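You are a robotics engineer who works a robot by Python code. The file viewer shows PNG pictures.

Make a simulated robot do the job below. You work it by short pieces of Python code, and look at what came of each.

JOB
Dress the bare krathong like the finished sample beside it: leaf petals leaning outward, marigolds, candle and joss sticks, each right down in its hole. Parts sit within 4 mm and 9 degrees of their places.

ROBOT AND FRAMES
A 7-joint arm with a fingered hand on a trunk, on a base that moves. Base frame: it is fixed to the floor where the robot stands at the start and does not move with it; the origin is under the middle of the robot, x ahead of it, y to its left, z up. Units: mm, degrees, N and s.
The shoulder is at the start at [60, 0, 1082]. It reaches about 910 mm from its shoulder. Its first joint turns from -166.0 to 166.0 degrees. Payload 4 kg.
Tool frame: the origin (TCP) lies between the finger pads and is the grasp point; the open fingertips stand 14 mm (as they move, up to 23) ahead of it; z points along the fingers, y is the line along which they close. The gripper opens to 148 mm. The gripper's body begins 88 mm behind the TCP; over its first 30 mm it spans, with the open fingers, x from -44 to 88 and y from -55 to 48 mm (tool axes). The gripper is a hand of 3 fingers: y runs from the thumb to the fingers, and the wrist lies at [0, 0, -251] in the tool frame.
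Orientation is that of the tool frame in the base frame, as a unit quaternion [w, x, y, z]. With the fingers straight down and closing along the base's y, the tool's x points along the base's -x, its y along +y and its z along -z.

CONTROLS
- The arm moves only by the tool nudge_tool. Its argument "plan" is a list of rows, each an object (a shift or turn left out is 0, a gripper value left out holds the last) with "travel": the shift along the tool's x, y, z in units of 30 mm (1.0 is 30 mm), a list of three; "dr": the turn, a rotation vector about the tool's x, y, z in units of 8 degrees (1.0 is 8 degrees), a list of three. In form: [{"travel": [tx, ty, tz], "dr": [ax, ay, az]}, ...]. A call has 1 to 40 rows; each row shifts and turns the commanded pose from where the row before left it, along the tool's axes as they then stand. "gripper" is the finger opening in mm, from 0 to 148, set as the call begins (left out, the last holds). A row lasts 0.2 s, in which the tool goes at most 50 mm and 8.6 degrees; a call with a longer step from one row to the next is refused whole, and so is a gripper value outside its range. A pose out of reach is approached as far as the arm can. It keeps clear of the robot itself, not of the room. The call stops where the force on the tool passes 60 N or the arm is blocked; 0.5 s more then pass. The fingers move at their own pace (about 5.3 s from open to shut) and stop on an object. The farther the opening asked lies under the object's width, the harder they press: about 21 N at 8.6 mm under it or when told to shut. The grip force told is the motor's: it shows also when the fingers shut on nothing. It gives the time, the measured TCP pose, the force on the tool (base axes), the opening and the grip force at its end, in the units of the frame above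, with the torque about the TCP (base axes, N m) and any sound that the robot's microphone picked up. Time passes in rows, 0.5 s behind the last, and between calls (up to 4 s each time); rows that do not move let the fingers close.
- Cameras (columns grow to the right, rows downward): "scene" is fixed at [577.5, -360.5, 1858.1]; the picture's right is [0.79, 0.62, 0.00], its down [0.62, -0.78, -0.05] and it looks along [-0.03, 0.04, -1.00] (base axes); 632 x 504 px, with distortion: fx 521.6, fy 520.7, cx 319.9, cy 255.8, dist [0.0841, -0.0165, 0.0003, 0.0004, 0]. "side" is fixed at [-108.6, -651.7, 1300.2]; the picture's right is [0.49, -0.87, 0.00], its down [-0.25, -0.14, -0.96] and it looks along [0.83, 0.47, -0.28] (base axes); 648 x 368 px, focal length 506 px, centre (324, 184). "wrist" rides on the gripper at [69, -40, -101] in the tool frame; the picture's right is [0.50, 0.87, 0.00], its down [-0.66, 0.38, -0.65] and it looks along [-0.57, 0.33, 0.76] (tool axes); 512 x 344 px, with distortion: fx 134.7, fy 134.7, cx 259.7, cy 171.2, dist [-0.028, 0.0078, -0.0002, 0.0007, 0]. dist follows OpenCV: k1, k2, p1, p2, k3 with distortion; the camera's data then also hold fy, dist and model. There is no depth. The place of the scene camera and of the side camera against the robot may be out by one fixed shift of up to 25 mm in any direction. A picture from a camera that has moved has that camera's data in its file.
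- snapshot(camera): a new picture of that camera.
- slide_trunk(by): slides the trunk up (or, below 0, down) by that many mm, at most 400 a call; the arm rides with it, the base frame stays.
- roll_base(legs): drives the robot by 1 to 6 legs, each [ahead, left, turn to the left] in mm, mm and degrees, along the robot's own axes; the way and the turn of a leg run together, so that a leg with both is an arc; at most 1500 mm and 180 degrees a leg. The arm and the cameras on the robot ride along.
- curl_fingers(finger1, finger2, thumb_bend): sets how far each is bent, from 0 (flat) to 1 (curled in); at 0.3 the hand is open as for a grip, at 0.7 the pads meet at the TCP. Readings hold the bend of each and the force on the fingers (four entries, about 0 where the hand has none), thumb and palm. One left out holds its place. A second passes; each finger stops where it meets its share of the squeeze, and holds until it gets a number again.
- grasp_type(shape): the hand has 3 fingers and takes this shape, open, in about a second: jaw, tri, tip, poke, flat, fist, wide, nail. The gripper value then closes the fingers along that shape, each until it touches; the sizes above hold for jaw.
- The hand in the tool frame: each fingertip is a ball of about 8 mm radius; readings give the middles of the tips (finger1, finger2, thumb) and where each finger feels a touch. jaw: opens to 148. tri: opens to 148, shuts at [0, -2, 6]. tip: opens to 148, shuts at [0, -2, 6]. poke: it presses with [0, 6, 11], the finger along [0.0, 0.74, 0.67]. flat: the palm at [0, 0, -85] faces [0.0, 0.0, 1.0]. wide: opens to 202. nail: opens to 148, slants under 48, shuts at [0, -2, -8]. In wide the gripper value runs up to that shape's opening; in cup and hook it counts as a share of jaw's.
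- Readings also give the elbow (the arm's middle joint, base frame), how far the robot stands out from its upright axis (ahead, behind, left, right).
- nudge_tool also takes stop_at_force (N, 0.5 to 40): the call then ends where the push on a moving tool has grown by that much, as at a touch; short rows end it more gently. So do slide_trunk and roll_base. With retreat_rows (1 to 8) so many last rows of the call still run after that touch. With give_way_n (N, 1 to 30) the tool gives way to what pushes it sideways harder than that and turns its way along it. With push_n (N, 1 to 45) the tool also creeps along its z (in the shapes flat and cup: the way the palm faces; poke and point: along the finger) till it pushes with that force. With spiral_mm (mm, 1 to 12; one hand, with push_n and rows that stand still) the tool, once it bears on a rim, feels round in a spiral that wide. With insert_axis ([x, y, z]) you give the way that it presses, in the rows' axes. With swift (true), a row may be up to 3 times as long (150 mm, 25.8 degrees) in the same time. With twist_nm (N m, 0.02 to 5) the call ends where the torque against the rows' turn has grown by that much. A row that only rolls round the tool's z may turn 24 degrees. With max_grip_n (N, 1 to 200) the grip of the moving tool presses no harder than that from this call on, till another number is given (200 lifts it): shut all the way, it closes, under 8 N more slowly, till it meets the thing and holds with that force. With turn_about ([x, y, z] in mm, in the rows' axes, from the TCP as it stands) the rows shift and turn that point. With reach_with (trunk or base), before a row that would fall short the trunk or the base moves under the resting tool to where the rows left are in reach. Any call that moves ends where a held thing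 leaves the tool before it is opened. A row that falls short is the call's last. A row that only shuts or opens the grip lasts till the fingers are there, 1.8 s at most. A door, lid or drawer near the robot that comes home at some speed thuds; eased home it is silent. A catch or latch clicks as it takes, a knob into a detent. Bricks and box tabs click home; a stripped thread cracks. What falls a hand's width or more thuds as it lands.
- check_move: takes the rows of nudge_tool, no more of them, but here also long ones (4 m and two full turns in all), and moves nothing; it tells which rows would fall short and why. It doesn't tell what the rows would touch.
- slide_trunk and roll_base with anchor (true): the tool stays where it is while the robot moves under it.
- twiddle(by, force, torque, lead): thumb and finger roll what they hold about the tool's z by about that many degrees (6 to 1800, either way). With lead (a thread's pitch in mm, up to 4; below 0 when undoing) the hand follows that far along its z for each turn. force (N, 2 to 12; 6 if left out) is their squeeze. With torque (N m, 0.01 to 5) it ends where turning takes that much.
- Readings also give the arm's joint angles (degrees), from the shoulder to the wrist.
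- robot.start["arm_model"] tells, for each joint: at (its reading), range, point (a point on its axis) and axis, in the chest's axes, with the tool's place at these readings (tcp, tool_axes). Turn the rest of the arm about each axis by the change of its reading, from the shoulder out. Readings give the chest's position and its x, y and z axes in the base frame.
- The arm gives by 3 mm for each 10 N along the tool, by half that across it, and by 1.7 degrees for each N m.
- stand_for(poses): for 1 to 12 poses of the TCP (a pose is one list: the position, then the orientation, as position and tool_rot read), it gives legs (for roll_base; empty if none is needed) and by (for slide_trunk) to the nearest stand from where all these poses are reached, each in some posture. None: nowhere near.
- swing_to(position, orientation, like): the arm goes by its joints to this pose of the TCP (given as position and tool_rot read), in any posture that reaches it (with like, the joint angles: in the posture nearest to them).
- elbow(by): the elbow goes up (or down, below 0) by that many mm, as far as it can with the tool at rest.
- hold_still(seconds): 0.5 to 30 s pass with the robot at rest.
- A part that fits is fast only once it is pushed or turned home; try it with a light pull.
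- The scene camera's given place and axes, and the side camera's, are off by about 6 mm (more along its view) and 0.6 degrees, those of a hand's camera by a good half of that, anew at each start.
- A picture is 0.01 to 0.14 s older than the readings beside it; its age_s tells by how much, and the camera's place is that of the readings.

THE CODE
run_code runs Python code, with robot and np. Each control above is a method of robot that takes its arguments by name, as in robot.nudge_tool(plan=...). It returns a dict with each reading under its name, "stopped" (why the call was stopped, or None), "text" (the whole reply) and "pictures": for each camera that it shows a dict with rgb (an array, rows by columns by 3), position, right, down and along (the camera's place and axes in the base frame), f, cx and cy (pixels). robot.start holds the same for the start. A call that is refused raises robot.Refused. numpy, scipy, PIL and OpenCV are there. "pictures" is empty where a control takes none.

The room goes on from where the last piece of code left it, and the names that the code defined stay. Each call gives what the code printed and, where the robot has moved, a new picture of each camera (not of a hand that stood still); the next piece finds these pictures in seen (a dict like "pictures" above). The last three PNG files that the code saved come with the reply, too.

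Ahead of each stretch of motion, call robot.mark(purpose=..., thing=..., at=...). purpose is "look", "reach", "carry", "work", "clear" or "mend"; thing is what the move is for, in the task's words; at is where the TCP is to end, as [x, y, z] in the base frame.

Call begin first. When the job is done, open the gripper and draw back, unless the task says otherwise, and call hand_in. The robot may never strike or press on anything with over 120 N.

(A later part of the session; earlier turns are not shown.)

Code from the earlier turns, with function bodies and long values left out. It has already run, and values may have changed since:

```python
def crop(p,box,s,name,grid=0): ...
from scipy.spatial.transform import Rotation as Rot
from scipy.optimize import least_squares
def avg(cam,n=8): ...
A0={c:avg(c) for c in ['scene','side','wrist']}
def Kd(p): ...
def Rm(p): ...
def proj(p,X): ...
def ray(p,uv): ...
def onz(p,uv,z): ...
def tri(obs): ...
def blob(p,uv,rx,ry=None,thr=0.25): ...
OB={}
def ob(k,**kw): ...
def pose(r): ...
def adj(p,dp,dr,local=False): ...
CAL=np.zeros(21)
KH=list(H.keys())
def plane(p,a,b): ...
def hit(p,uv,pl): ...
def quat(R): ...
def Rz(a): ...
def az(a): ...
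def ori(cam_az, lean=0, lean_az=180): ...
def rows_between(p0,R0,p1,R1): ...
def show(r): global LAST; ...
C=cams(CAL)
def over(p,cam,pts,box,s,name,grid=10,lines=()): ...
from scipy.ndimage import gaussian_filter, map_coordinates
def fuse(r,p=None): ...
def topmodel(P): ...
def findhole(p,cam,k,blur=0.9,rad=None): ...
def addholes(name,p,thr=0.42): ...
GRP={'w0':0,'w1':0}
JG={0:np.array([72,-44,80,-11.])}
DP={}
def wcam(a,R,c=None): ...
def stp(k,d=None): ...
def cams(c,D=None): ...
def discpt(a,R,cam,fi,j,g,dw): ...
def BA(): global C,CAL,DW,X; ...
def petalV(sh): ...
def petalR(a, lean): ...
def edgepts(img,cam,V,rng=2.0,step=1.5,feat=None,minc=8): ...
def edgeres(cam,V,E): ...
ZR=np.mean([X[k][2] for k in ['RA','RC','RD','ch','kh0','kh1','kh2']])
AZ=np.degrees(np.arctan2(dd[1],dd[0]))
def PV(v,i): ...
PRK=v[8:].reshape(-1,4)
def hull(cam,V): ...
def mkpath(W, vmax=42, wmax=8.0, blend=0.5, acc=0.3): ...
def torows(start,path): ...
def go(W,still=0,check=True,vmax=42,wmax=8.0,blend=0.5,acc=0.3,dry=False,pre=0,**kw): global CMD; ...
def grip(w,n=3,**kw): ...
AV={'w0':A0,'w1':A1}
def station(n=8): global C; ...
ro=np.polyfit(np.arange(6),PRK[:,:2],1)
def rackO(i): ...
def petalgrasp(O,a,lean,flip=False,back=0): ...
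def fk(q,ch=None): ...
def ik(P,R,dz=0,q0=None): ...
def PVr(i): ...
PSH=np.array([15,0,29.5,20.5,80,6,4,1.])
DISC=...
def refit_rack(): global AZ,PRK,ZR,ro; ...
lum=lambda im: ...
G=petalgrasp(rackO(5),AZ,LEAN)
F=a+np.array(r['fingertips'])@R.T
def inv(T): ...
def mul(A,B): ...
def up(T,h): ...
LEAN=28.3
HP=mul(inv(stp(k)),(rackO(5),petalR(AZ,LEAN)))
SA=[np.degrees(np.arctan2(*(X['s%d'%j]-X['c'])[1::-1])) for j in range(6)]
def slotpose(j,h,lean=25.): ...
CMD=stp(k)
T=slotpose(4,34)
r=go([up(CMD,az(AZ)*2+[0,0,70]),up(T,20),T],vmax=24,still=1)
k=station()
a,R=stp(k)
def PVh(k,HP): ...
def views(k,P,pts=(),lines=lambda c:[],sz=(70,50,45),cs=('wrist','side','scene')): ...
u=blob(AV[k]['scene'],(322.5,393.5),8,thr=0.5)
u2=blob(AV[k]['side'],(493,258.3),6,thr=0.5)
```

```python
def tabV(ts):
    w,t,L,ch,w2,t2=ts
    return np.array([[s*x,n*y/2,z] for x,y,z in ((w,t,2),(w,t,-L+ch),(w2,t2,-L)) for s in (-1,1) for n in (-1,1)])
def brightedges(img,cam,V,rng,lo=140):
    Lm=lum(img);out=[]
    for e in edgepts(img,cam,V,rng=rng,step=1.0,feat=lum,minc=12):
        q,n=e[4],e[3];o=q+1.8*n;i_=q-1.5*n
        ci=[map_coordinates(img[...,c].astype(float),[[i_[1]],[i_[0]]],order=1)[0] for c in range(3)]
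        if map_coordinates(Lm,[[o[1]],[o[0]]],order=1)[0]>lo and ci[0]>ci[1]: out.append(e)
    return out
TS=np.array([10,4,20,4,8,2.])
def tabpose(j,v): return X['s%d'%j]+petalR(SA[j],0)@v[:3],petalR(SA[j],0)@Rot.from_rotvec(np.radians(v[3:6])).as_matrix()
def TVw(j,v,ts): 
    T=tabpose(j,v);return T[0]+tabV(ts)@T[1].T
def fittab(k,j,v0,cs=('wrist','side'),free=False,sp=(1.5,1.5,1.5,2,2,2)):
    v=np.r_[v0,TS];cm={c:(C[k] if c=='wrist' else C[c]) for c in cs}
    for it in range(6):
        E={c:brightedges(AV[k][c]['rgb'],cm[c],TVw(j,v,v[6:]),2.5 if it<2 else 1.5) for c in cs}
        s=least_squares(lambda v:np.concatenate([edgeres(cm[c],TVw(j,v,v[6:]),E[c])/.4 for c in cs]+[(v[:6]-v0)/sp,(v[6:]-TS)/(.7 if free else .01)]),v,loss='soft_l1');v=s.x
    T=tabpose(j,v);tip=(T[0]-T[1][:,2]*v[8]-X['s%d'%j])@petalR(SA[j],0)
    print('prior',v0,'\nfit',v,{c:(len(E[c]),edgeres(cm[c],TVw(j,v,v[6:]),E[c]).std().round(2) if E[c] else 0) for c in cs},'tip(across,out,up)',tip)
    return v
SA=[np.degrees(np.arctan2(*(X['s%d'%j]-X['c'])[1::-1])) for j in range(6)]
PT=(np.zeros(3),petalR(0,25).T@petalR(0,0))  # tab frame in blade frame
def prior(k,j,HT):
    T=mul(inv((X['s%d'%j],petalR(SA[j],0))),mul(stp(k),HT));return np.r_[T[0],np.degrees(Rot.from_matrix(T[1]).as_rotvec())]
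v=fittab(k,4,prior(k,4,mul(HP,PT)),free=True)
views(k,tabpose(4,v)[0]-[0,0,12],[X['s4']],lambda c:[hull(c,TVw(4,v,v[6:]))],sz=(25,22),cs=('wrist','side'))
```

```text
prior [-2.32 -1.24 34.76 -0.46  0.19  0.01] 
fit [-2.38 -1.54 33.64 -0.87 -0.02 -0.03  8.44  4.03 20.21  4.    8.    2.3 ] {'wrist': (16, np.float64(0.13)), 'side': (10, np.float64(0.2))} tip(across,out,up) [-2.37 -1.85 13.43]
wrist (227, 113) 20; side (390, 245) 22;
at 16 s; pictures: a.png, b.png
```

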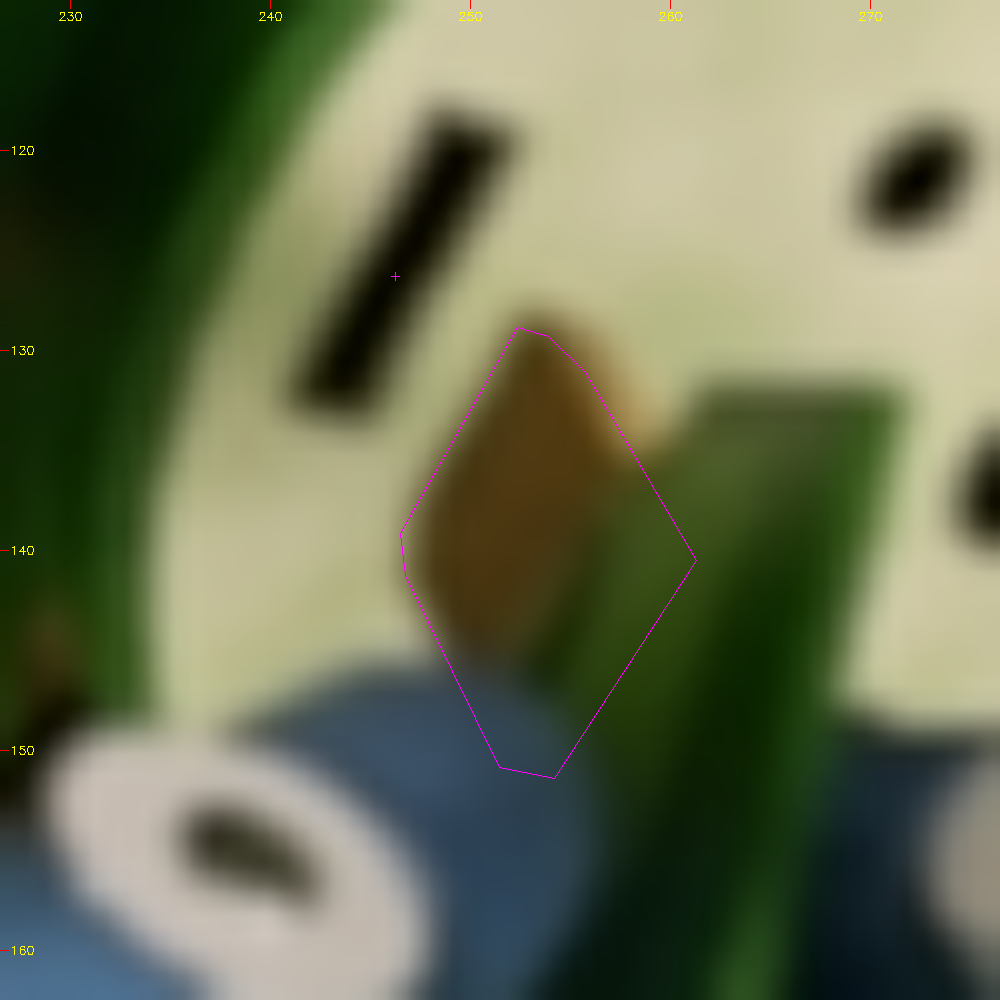

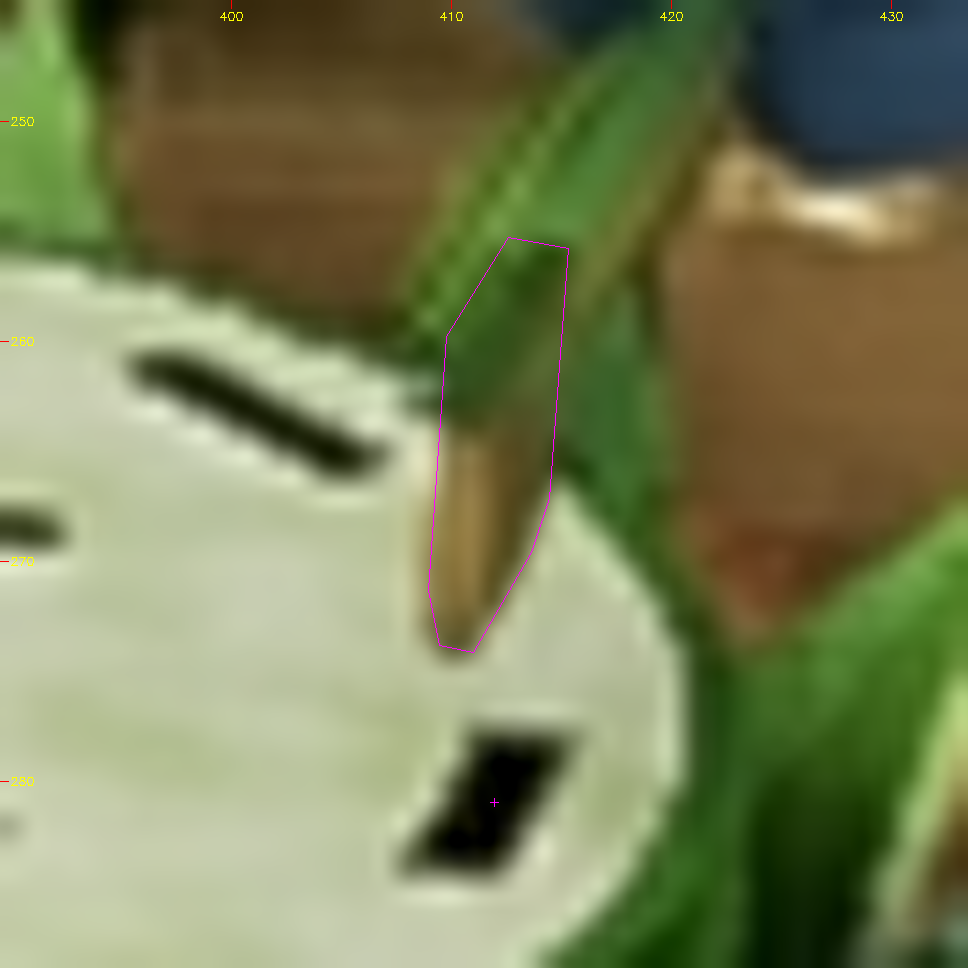

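```python
TS=np.array([9.3,4.2,20.5,4,7.8,2.3])
vv=v[:6].copy();vv[0]=-2.0;vv[2]=34
HT=mul(inv(stp(k)),tabpose(4,vv))
def tabgoal(j,h,tilt=0): return mul((X['s%d'%j]+[0,0,h],petalR(SA[j],tilt)),inv(HT))
CMD=stp(k)
r=go([tabgoal(4,23.5)],vmax=10)
def local(k,thr=0.3,skip=()):
    # pose of this station from the holes seen by the wrist camera
    global C
    obs={}
    for h in KH:
        if h in skip: continue
        f=findhole(AV[k]['wrist'],C[k],h)
        if f is not None and f[1]<thr and np.linalg.norm(f[0]-proj(C[k],X[h])[0])<2.2: obs[h]=f[0]
    if obs:
        P=np.array([X[h] for h in obs]);U=np.array(list(obs.values()))
        s=least_squares(lambda d:np.r_[d/[.5,.5,.5,.05,.05,.05],(proj(wcam(*stp(k,d)),P)-U).ravel()/.25],np.zeros(6),loss='soft_l1');DP[k]=s.x;C=cams(CAL)
        print('local',list(obs),s.x[:3],'rms',(proj(C[k],P)-U).std().round(2))
    return obs
k=station();local(k,skip=('s4',))
v=fittab(k,4,prior(k,4,HT))
views(k,tabpose(4,v)[0]-[0,0,12],[X['s4']],lambda c:[hull(c,TVw(4,v,v[6:]))],sz=(25,22),cs=('wrist','side'));print(r['fingertips'])
```

```text
| None t 16.5 p [529.0, -437.5, 997.7] F [-0.3, 0.2, -0.8] w 9.0 ff [11.4, 12.4, 0.1, 0.0, 19.9, 0.0] j [17.0, 20.1, -3.1, 106.0, 25.1, 68.0, -129.1]
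  rows 3 err [-1.46 -0.13 -0.56] [ 0.16  0.05 -0.05]
w6 [ 529.78 -437.8   997.57]
local ['c', 'm1', 'm2', 's2', 's3'] [-0.1   0.68  0.44] rms 0.06
prior [ 0.76 -0.43 23.29 -0.16 -0.07 -0.1 ] 
fit [-0.33 -0.81 16.8   0.22 -0.23  1.23  9.3   4.2  20.5   4.    7.8   2.3 ] {'wrist': (10, np.float64(0.24)), 'side': (17, np.float64(0.32))} tip(across,out,up) [-0.25 -0.73 -3.7 ]
wrist (226, 111) 20; side (390, 256) 22; [[5.6, 5.0, 2.8], [-7.5, 5.1, 2.7], [-0.3, -11.2, 5.9]]
at 17 s; pictures: scene, wrist, side, a.png, b.png
```

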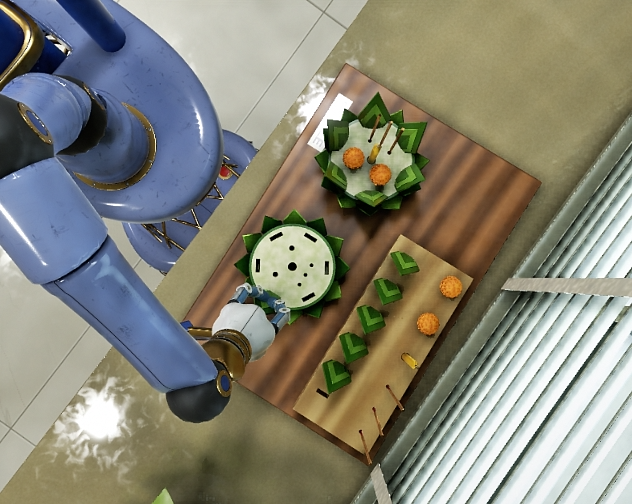

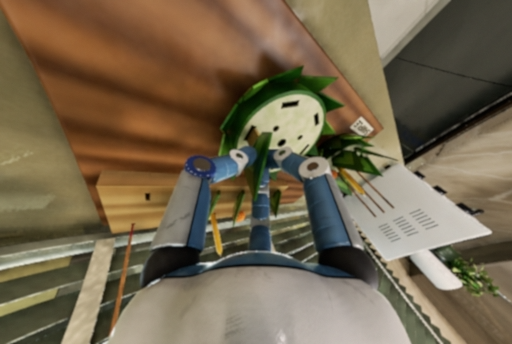

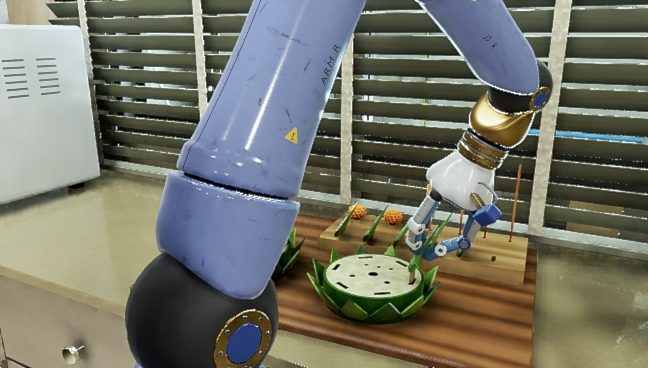

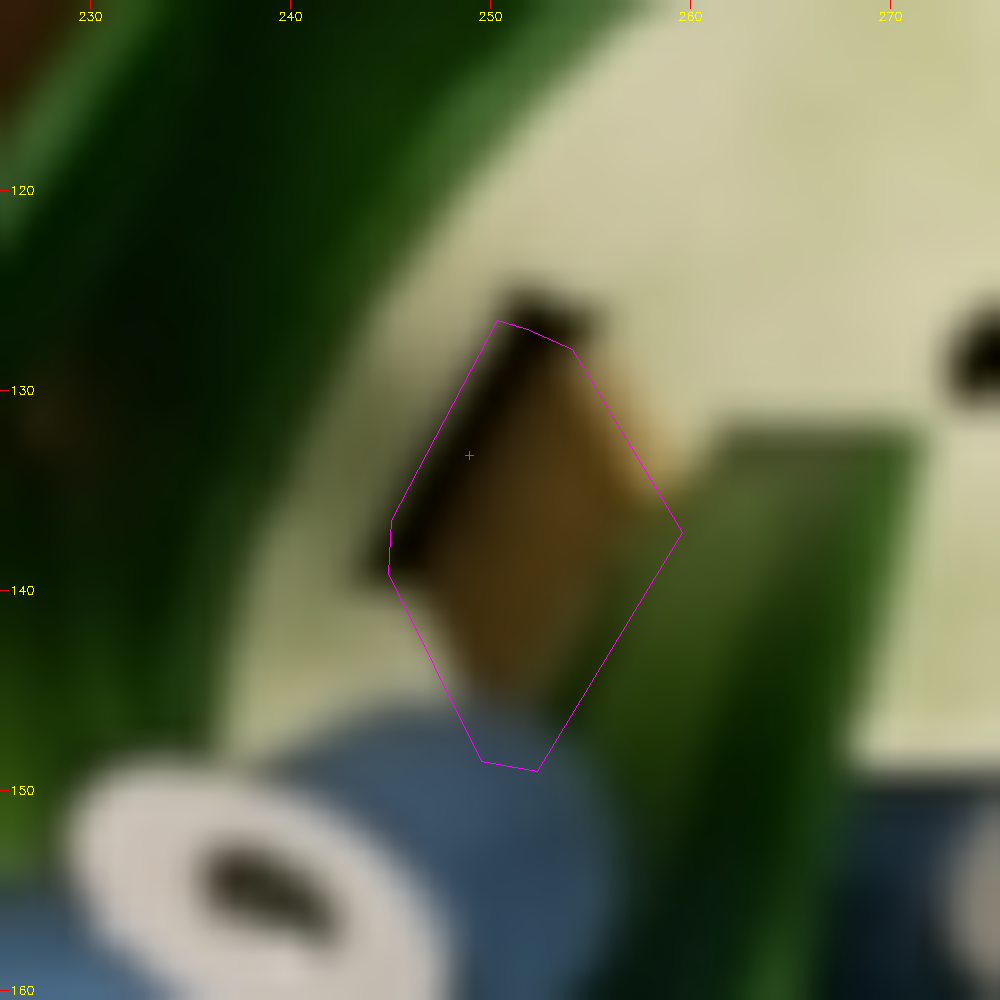

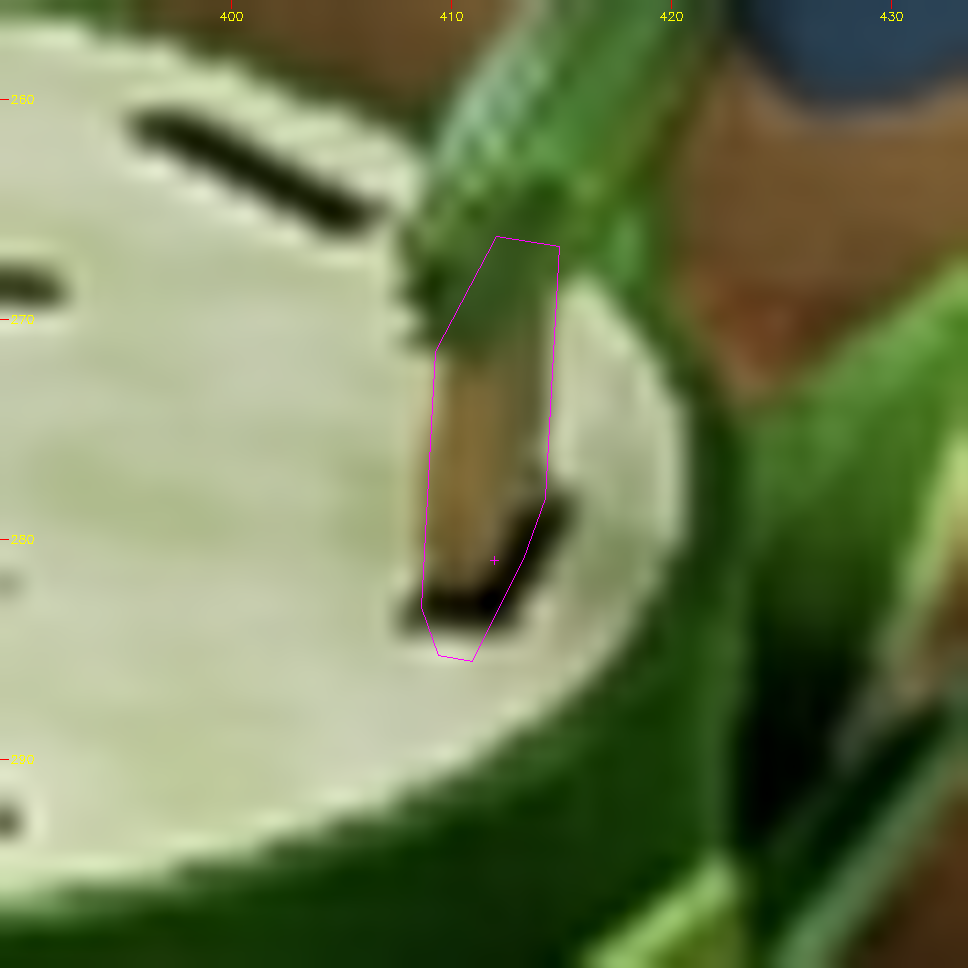

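```python
CMD=stp(k)
r=go([tabgoal(4,20),tabgoal(4,-2.5)],vmax=4,stop_at_force=4,acc=.5)
k=station();local(k,skip=('s4',));print(prior(k,4,HT));print(r['text'])
views(k,X['s4'],[X[h] for h in KH],sz=(60,45,60))
```

```text
| stopped in row 8: the force on the tool changed by as much as was asked; the commanded pose now lies on the row's line, as far along as the tool got t 18.8 p [529.7, -438.9, 974.8] F [0.2, 1.0, 1.4] w 9.0 ff [12.5, 12.6, 0.0, 0.0, 19.6, 0.0] j [17.2, 22.0, -2.7, 107.7, 25.6, 64.3, -130.8]
  rows 8 err [-0.76 -1.53  2.54] [-0.28 -0.09 -0.07]
w7 [ 530.75 -438.97  974.97]
local ['m1', 'm2', 's2', 's3'] [-0.1   0.21  0.03] rms 0.08
[-0.1   1.54  0.19  0.23  0.11 -0.06]
t: 18.8
position: [529.7, -438.9, 974.8]
tool_rot: [-0.012, -0.057, 0.975, 0.212]
contact_force: [0.2, 1.0, 1.4]
torque: [0.04, -0.01, 0.02]
grip_width: 9.0
finger_force: 14.7
shape: jaw
bend: [0.71, 0.71, 0.68]
finger forces: [12.5, 12.6, 0.0, 0.0, 19.6, 0.0]
fingertips: [[6.0, 5.6, 4.2], [-7.5, 5.1, 2.7], [-0.3, -11.2, 5.9]]
touch: [[5.6, -0.1, 7.2], [-6.1, 0.4, 7.0], [-0.9, -6.3, 6.0]]
joint angles: [17.2, 22.0, -2.7, 107.7, 25.6, 64.3, -130.8]
elbow: [285.4, -444.5, 1380.3]
joints allow a turn about the tool's z of: [340.0, -50.0]
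trunk travel left (down, up): [-517.0, 73.0]
robot x, y, heading: [77.5, -402.0, 0.2]
stands out: [522.0, 321.0, 331.0, 321.0]
chest position: [75.1, -397.0, 1082.0]
chest axes: [[1.0, -0.0013, 0.0], [0.0013, 1.0, -0.0001], [0.0, 0.0001, 1.0]]
stopped in row 8: the force on the tool changed by as much as was asked; the commanded pose now lies on the row's line, as far along as the tool got
wrist (197, 85) 8; side (367, 236) 11; scene (214, 235) 8;
at 19 s; pictures: scene, wrist, side, a.png, b.png, c.png
```

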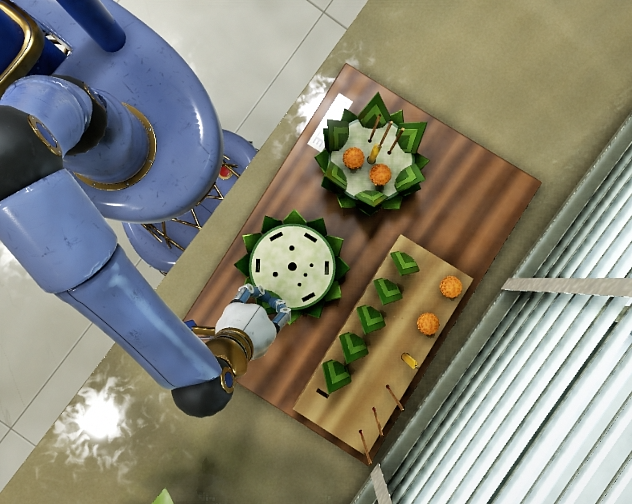

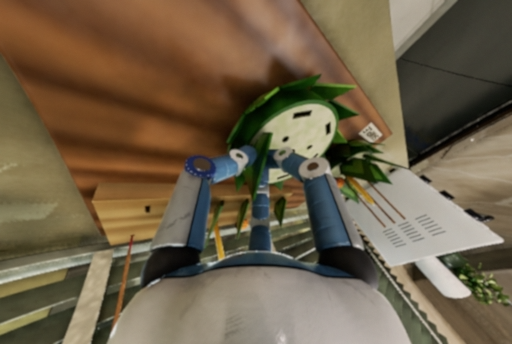

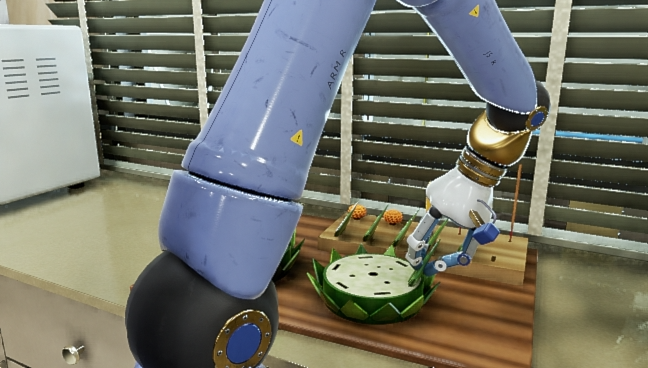

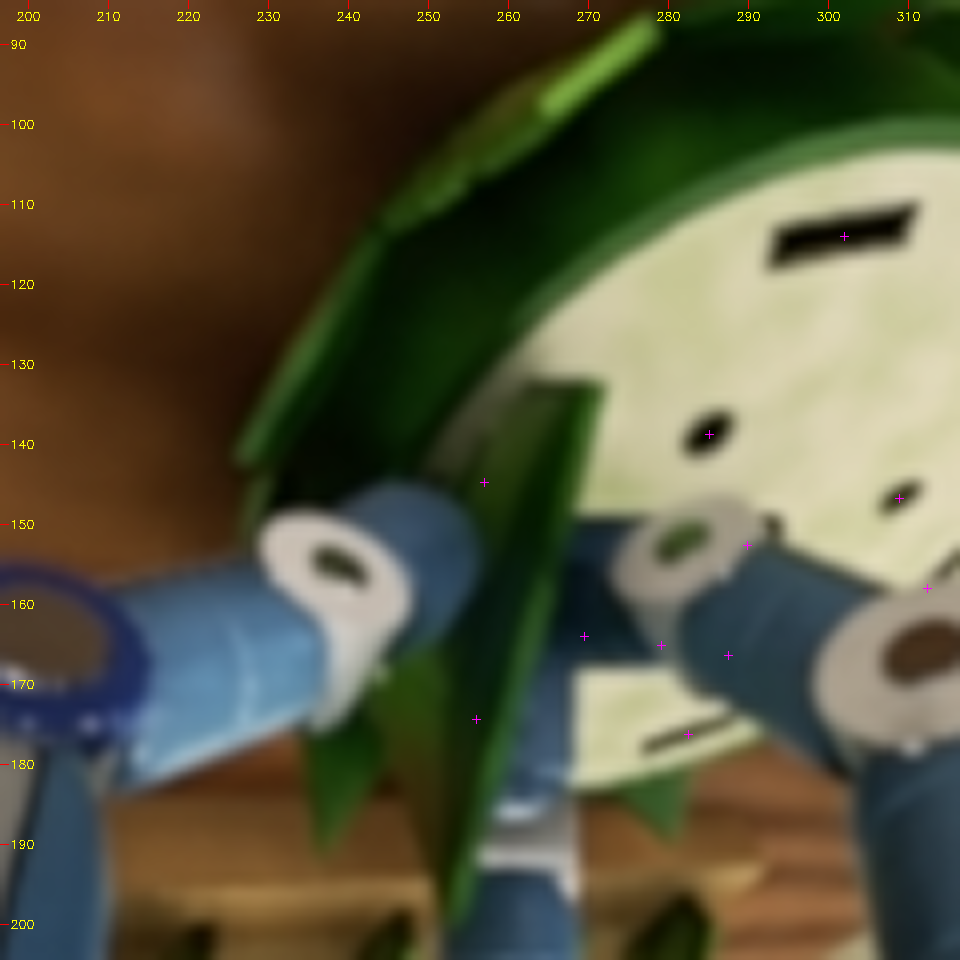

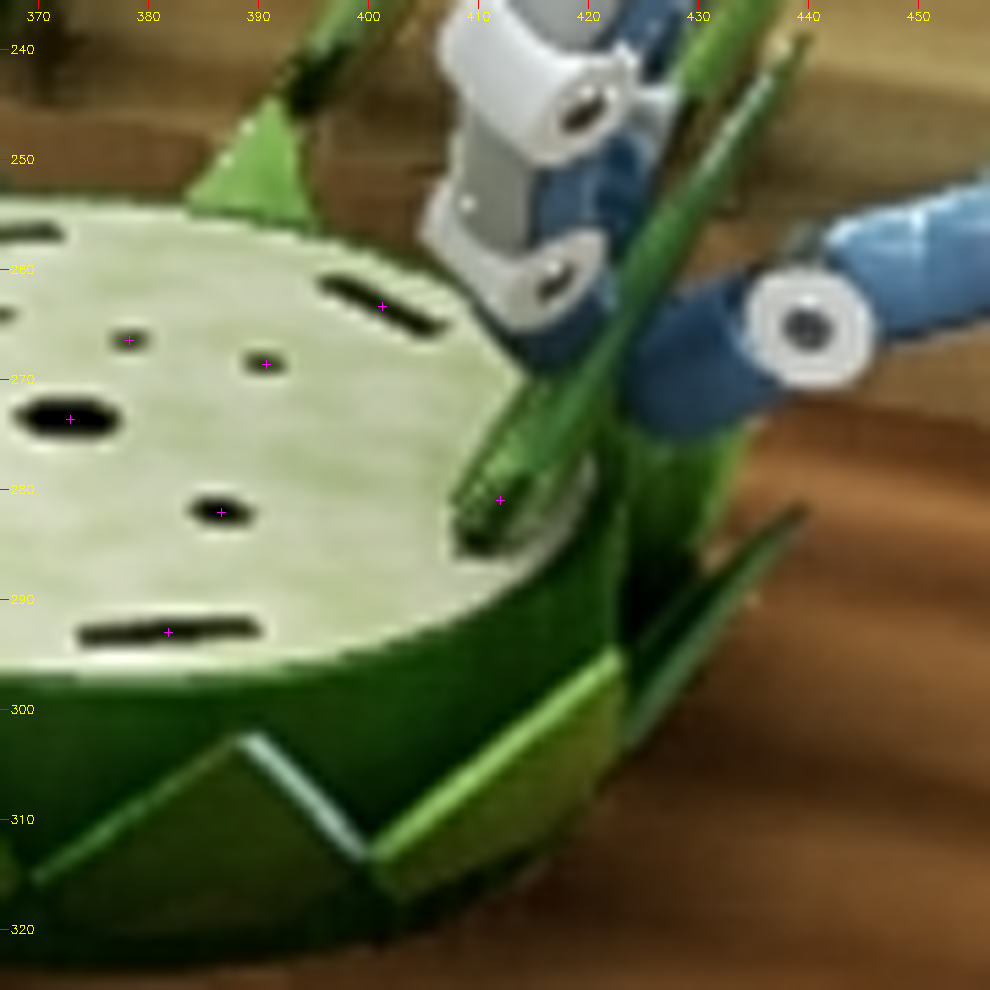

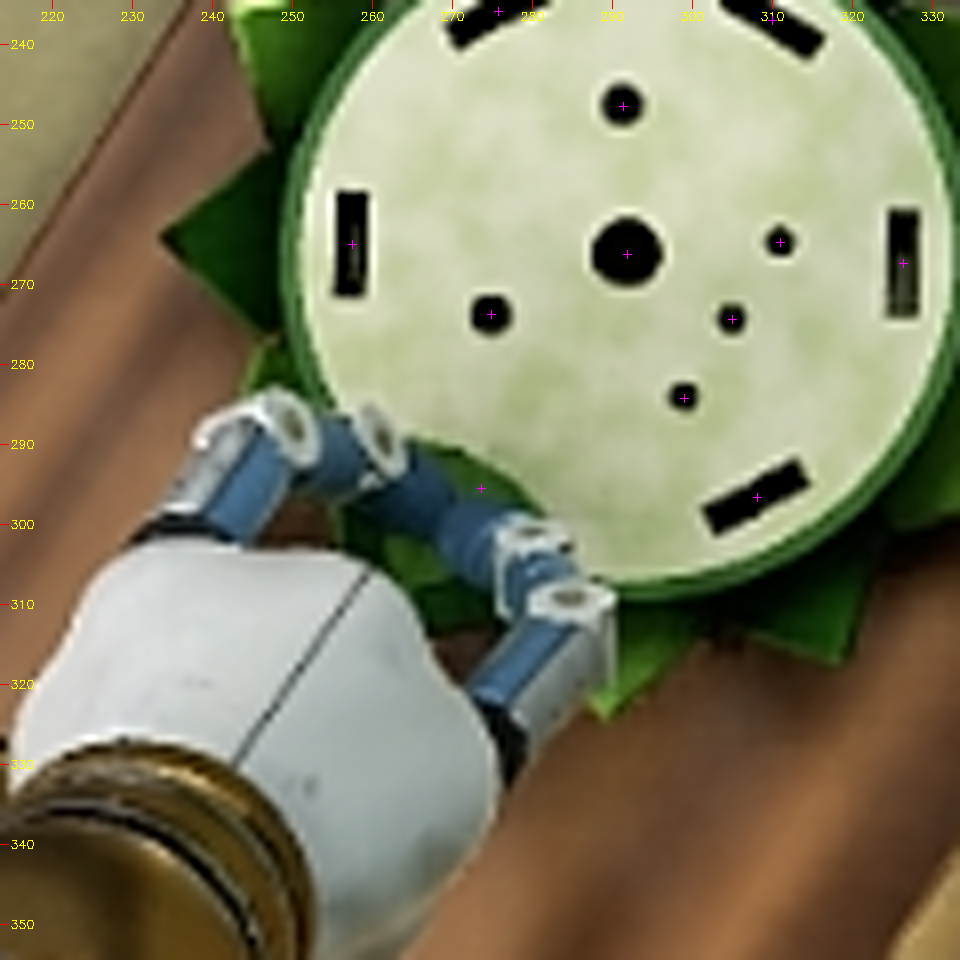

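```python
def release_petal(j,w=36):
    u=petalR(SA[j],27)[:,2];T=up(CMD,u*66)
    robot.mark(purpose='clear',thing='leaf petal',at=T[0].tolist())
    return go([T],gripper=w,pre=3,vmax=22,acc=.4)
def rackO(i): return np.r_[ro[0]*i+ro[1],ZR]-az(AZ+90)*0.7
release_petal(4)
G=petalgrasp(rackO(4),AZ,LEAN)
robot.mark(purpose='reach',thing='leaf petal',at=G[0].tolist())
CMD=pose(LAST)
r=go([petalgrasp(rackO(4),AZ,LEAN,back=80),G],vmax=24,blend=.4)
k=station();local(k,skip=('s4',));print(stp(k)[0]-G[0])
def placedV(j,lean=28.3): return X['s%d'%j]+az(SA[j])*1.5+petalV(PSH)@petalR(SA[j],lean).T
views(k,X['s4']+[0,-15,35],[X[h] for h in KH],lambda c:[hull(c,placedV(4))],sz=(45,45),cs=('side','scene'))
over(AV[k]['wrist'],C[k],[],(180,70,340,220),6,'c.png',lines=[hull(C[k],PVr(4))]);
```

```text
| None t 21.9 p [534.7, -468.1, 1035.1] F [0.3, 0.4, 0.7] w 36.5 ff [0.0, 0.1, 0.0, 0.1, 0.0, 0.0] j [19.7, 19.4, -4.0, 99.6, 23.2, 75.2, -129.2]
  rows 8 err [1.53 0.56 1.49] [-0.01 -0.22 -0.06]
| None t 24.9 p [694.0, -467.7, 958.4] F [0.7, -0.2, -0.5] w 36.5 ff [0.1, 0.0, 0.0, 0.0, 0.0, 0.1] j [18.1, 52.3, 0.1, 58.6, 25.7, 82.9, -120.9]
  rows 13 err [-3.28 -2.24 -2.7 ] [-0.03  0.38  0.02]
w8 [ 694.36 -467.89  957.81]
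local ['c', 'm1', 'j1', 'j2', 'j3', 's0', 's1', 's5'] [-0.52 -0.05  0.09] rms 0.14
[-3.44 -2.48 -3.2 ]
side (378, 216) 11; scene (221, 258) 11;
at 25 s; pictures: scene, wrist, side, a.png, b.png, c.png
```

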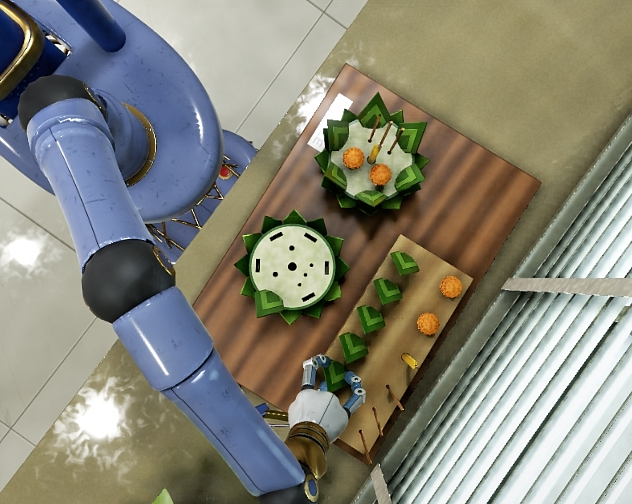

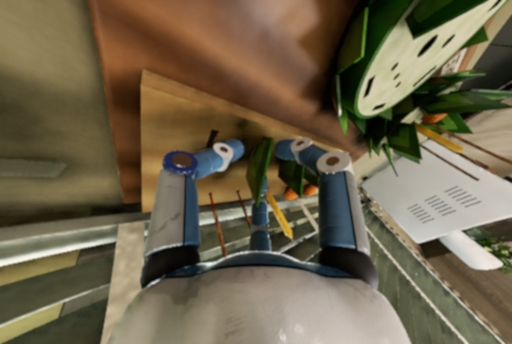

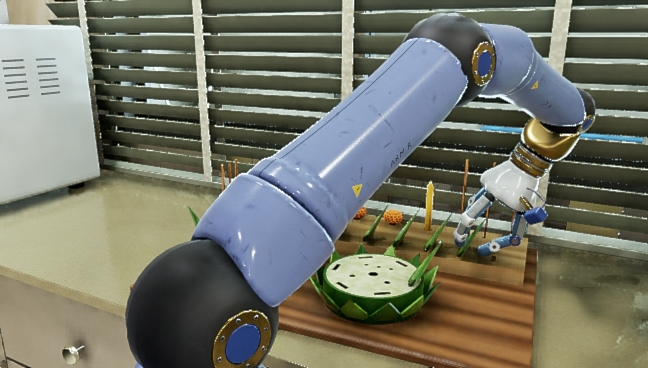

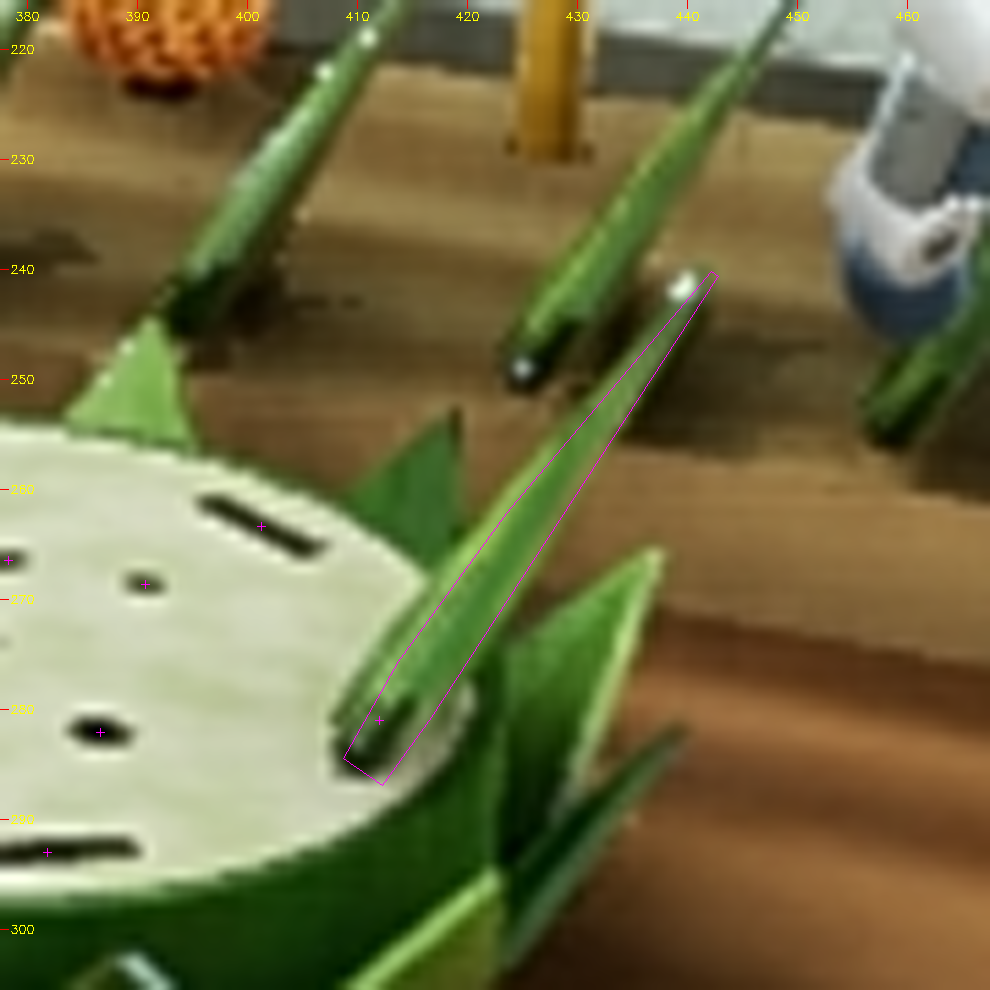

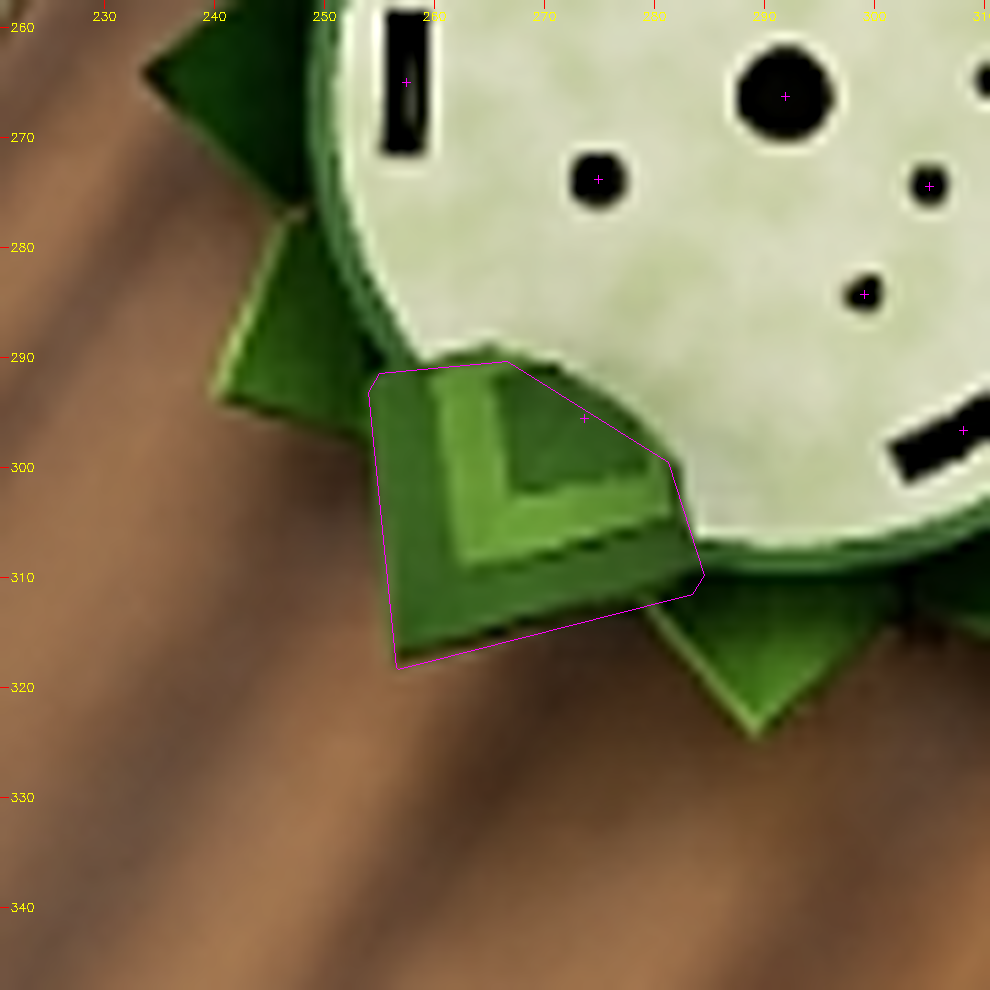

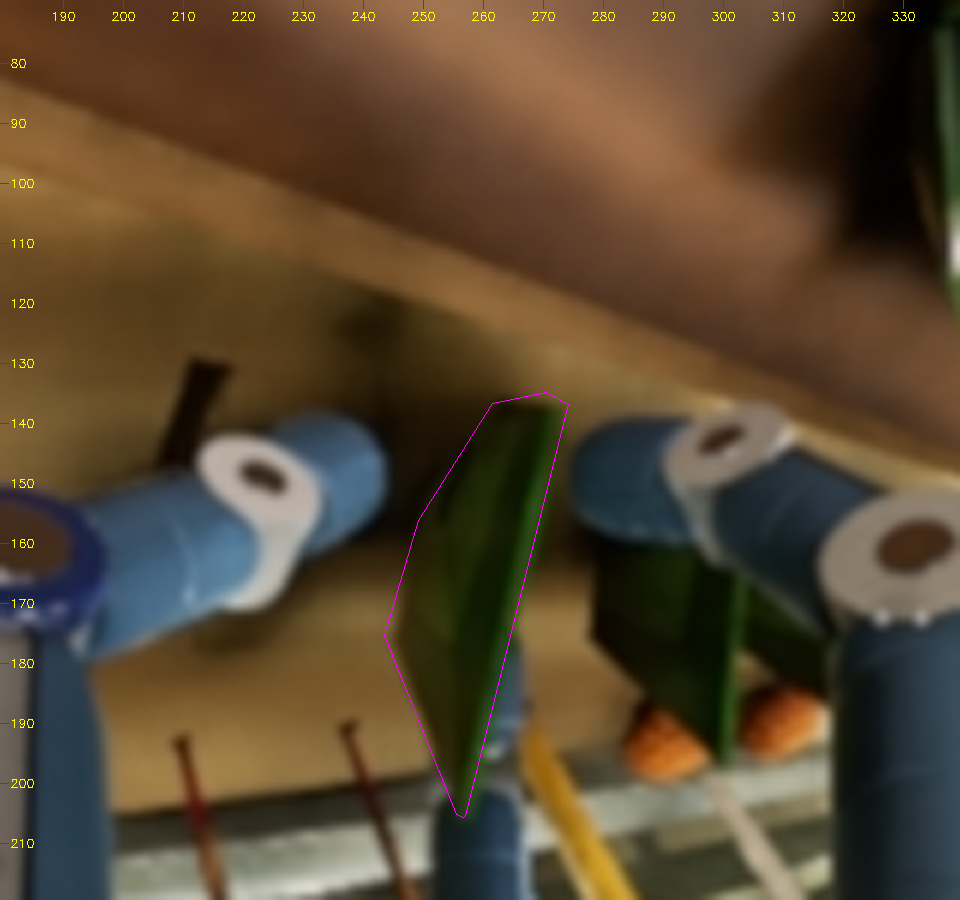

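```python
INT=(stp(k)[0]+[1.3,1.5,1.5],stp(k)[1]);HIST=[]
def go(W,still=0,vmax=42,wmax=8.0,blend=0.5,acc=0.3,dry=False,pre=0,frm=None,**kw):
    # frm: the measured pose, for fine moves; else the estimate of the commanded pose
    global INT
    W=[(np.array(a,float),R) for a,R in W];S0=INT if frm is None else frm
    path=mkpath([S0]+W,vmax,wmax,blend,acc);Z={'travel':[0,0,0]};rows=[Z]*pre+torows(S0,path)+[Z]*still
    t=robot.check_move(plan=rows)['text']
    if dry: print(len(rows),t.split('fingertips')[0]);return path
    if not t.startswith('every row'): print('NOT MOVED',t);raise RuntimeError('reach')
    r=show(robot.nudge_tool(plan=rows,**kw));a,R=pose(r)
    INT=mul(INT,mul(inv(S0),W[-1]))
    if r['stopped']:
        d=W[-1][0]-([S0]+W)[-2][0];d/=np.linalg.norm(d)+1e-9;INT=(INT[0]+d*((a-INT[0])@d),INT[1])
        if np.linalg.norm(a-INT[0])>6: INT=(a,R)
    e=a-INT[0];er=Rot.from_matrix(R@INT[1].T).as_rotvec();HIST.append((e,np.degrees(er),r['joint angles']))
    print('  rows',len(rows),'err',a-W[-1][0],'track',e,np.degrees(er),'tips',r['fingertips'])
    INT=(INT[0]+.15*e,Rot.from_rotvec(.15*er).as_matrix()@INT[1])
    return r
G=petalgrasp(rackO(4)-az(AZ)*0.3,AZ,LEAN)
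r=go([G],frm=stp(k),vmax=10,still=7,gripper=0,max_grip_n=15)
k=station();local(k,skip=('s4',));print(stp(k)[0]-G[0])
views(k,rackO(4)+[0,-15,35],[],lambda c:[hull(c,PVr(4))],sz=(60,40,40))
```

```text
| None t 27.1 p [697.3, -464.7, 960.7] F [-0.4, -0.2, 0.1] w 9.3 ff [11.3, 12.1, 0.0, 0.1, 15.3, 0.0] j [17.8, 52.6, 0.1, 57.2, 25.6, 83.6, -120.1]
  rows 9 err [ 0.05  0.46 -0.4 ] track [-1.25 -1.04 -1.9 ] [-0.03  0.38  0.02] tips [[7.6, 4.9, 3.2], [-4.9, 4.9, 4.3], [0.1, -10.6, 4.7]]
w9 [ 698.01 -464.71  961.43]
local ['c', 'm1', 'j1', 'j2', 'j3', 's0', 's1', 's5'] [-0.33 -0.23  0.02] rms 0.1
[0.43 0.22 0.35]
wrist (199, 103) 8; side (430, 195) 12; scene (294, 337) 12;
at 27 s; pictures: scene, wrist, side, a.png, b.png, c.png
```

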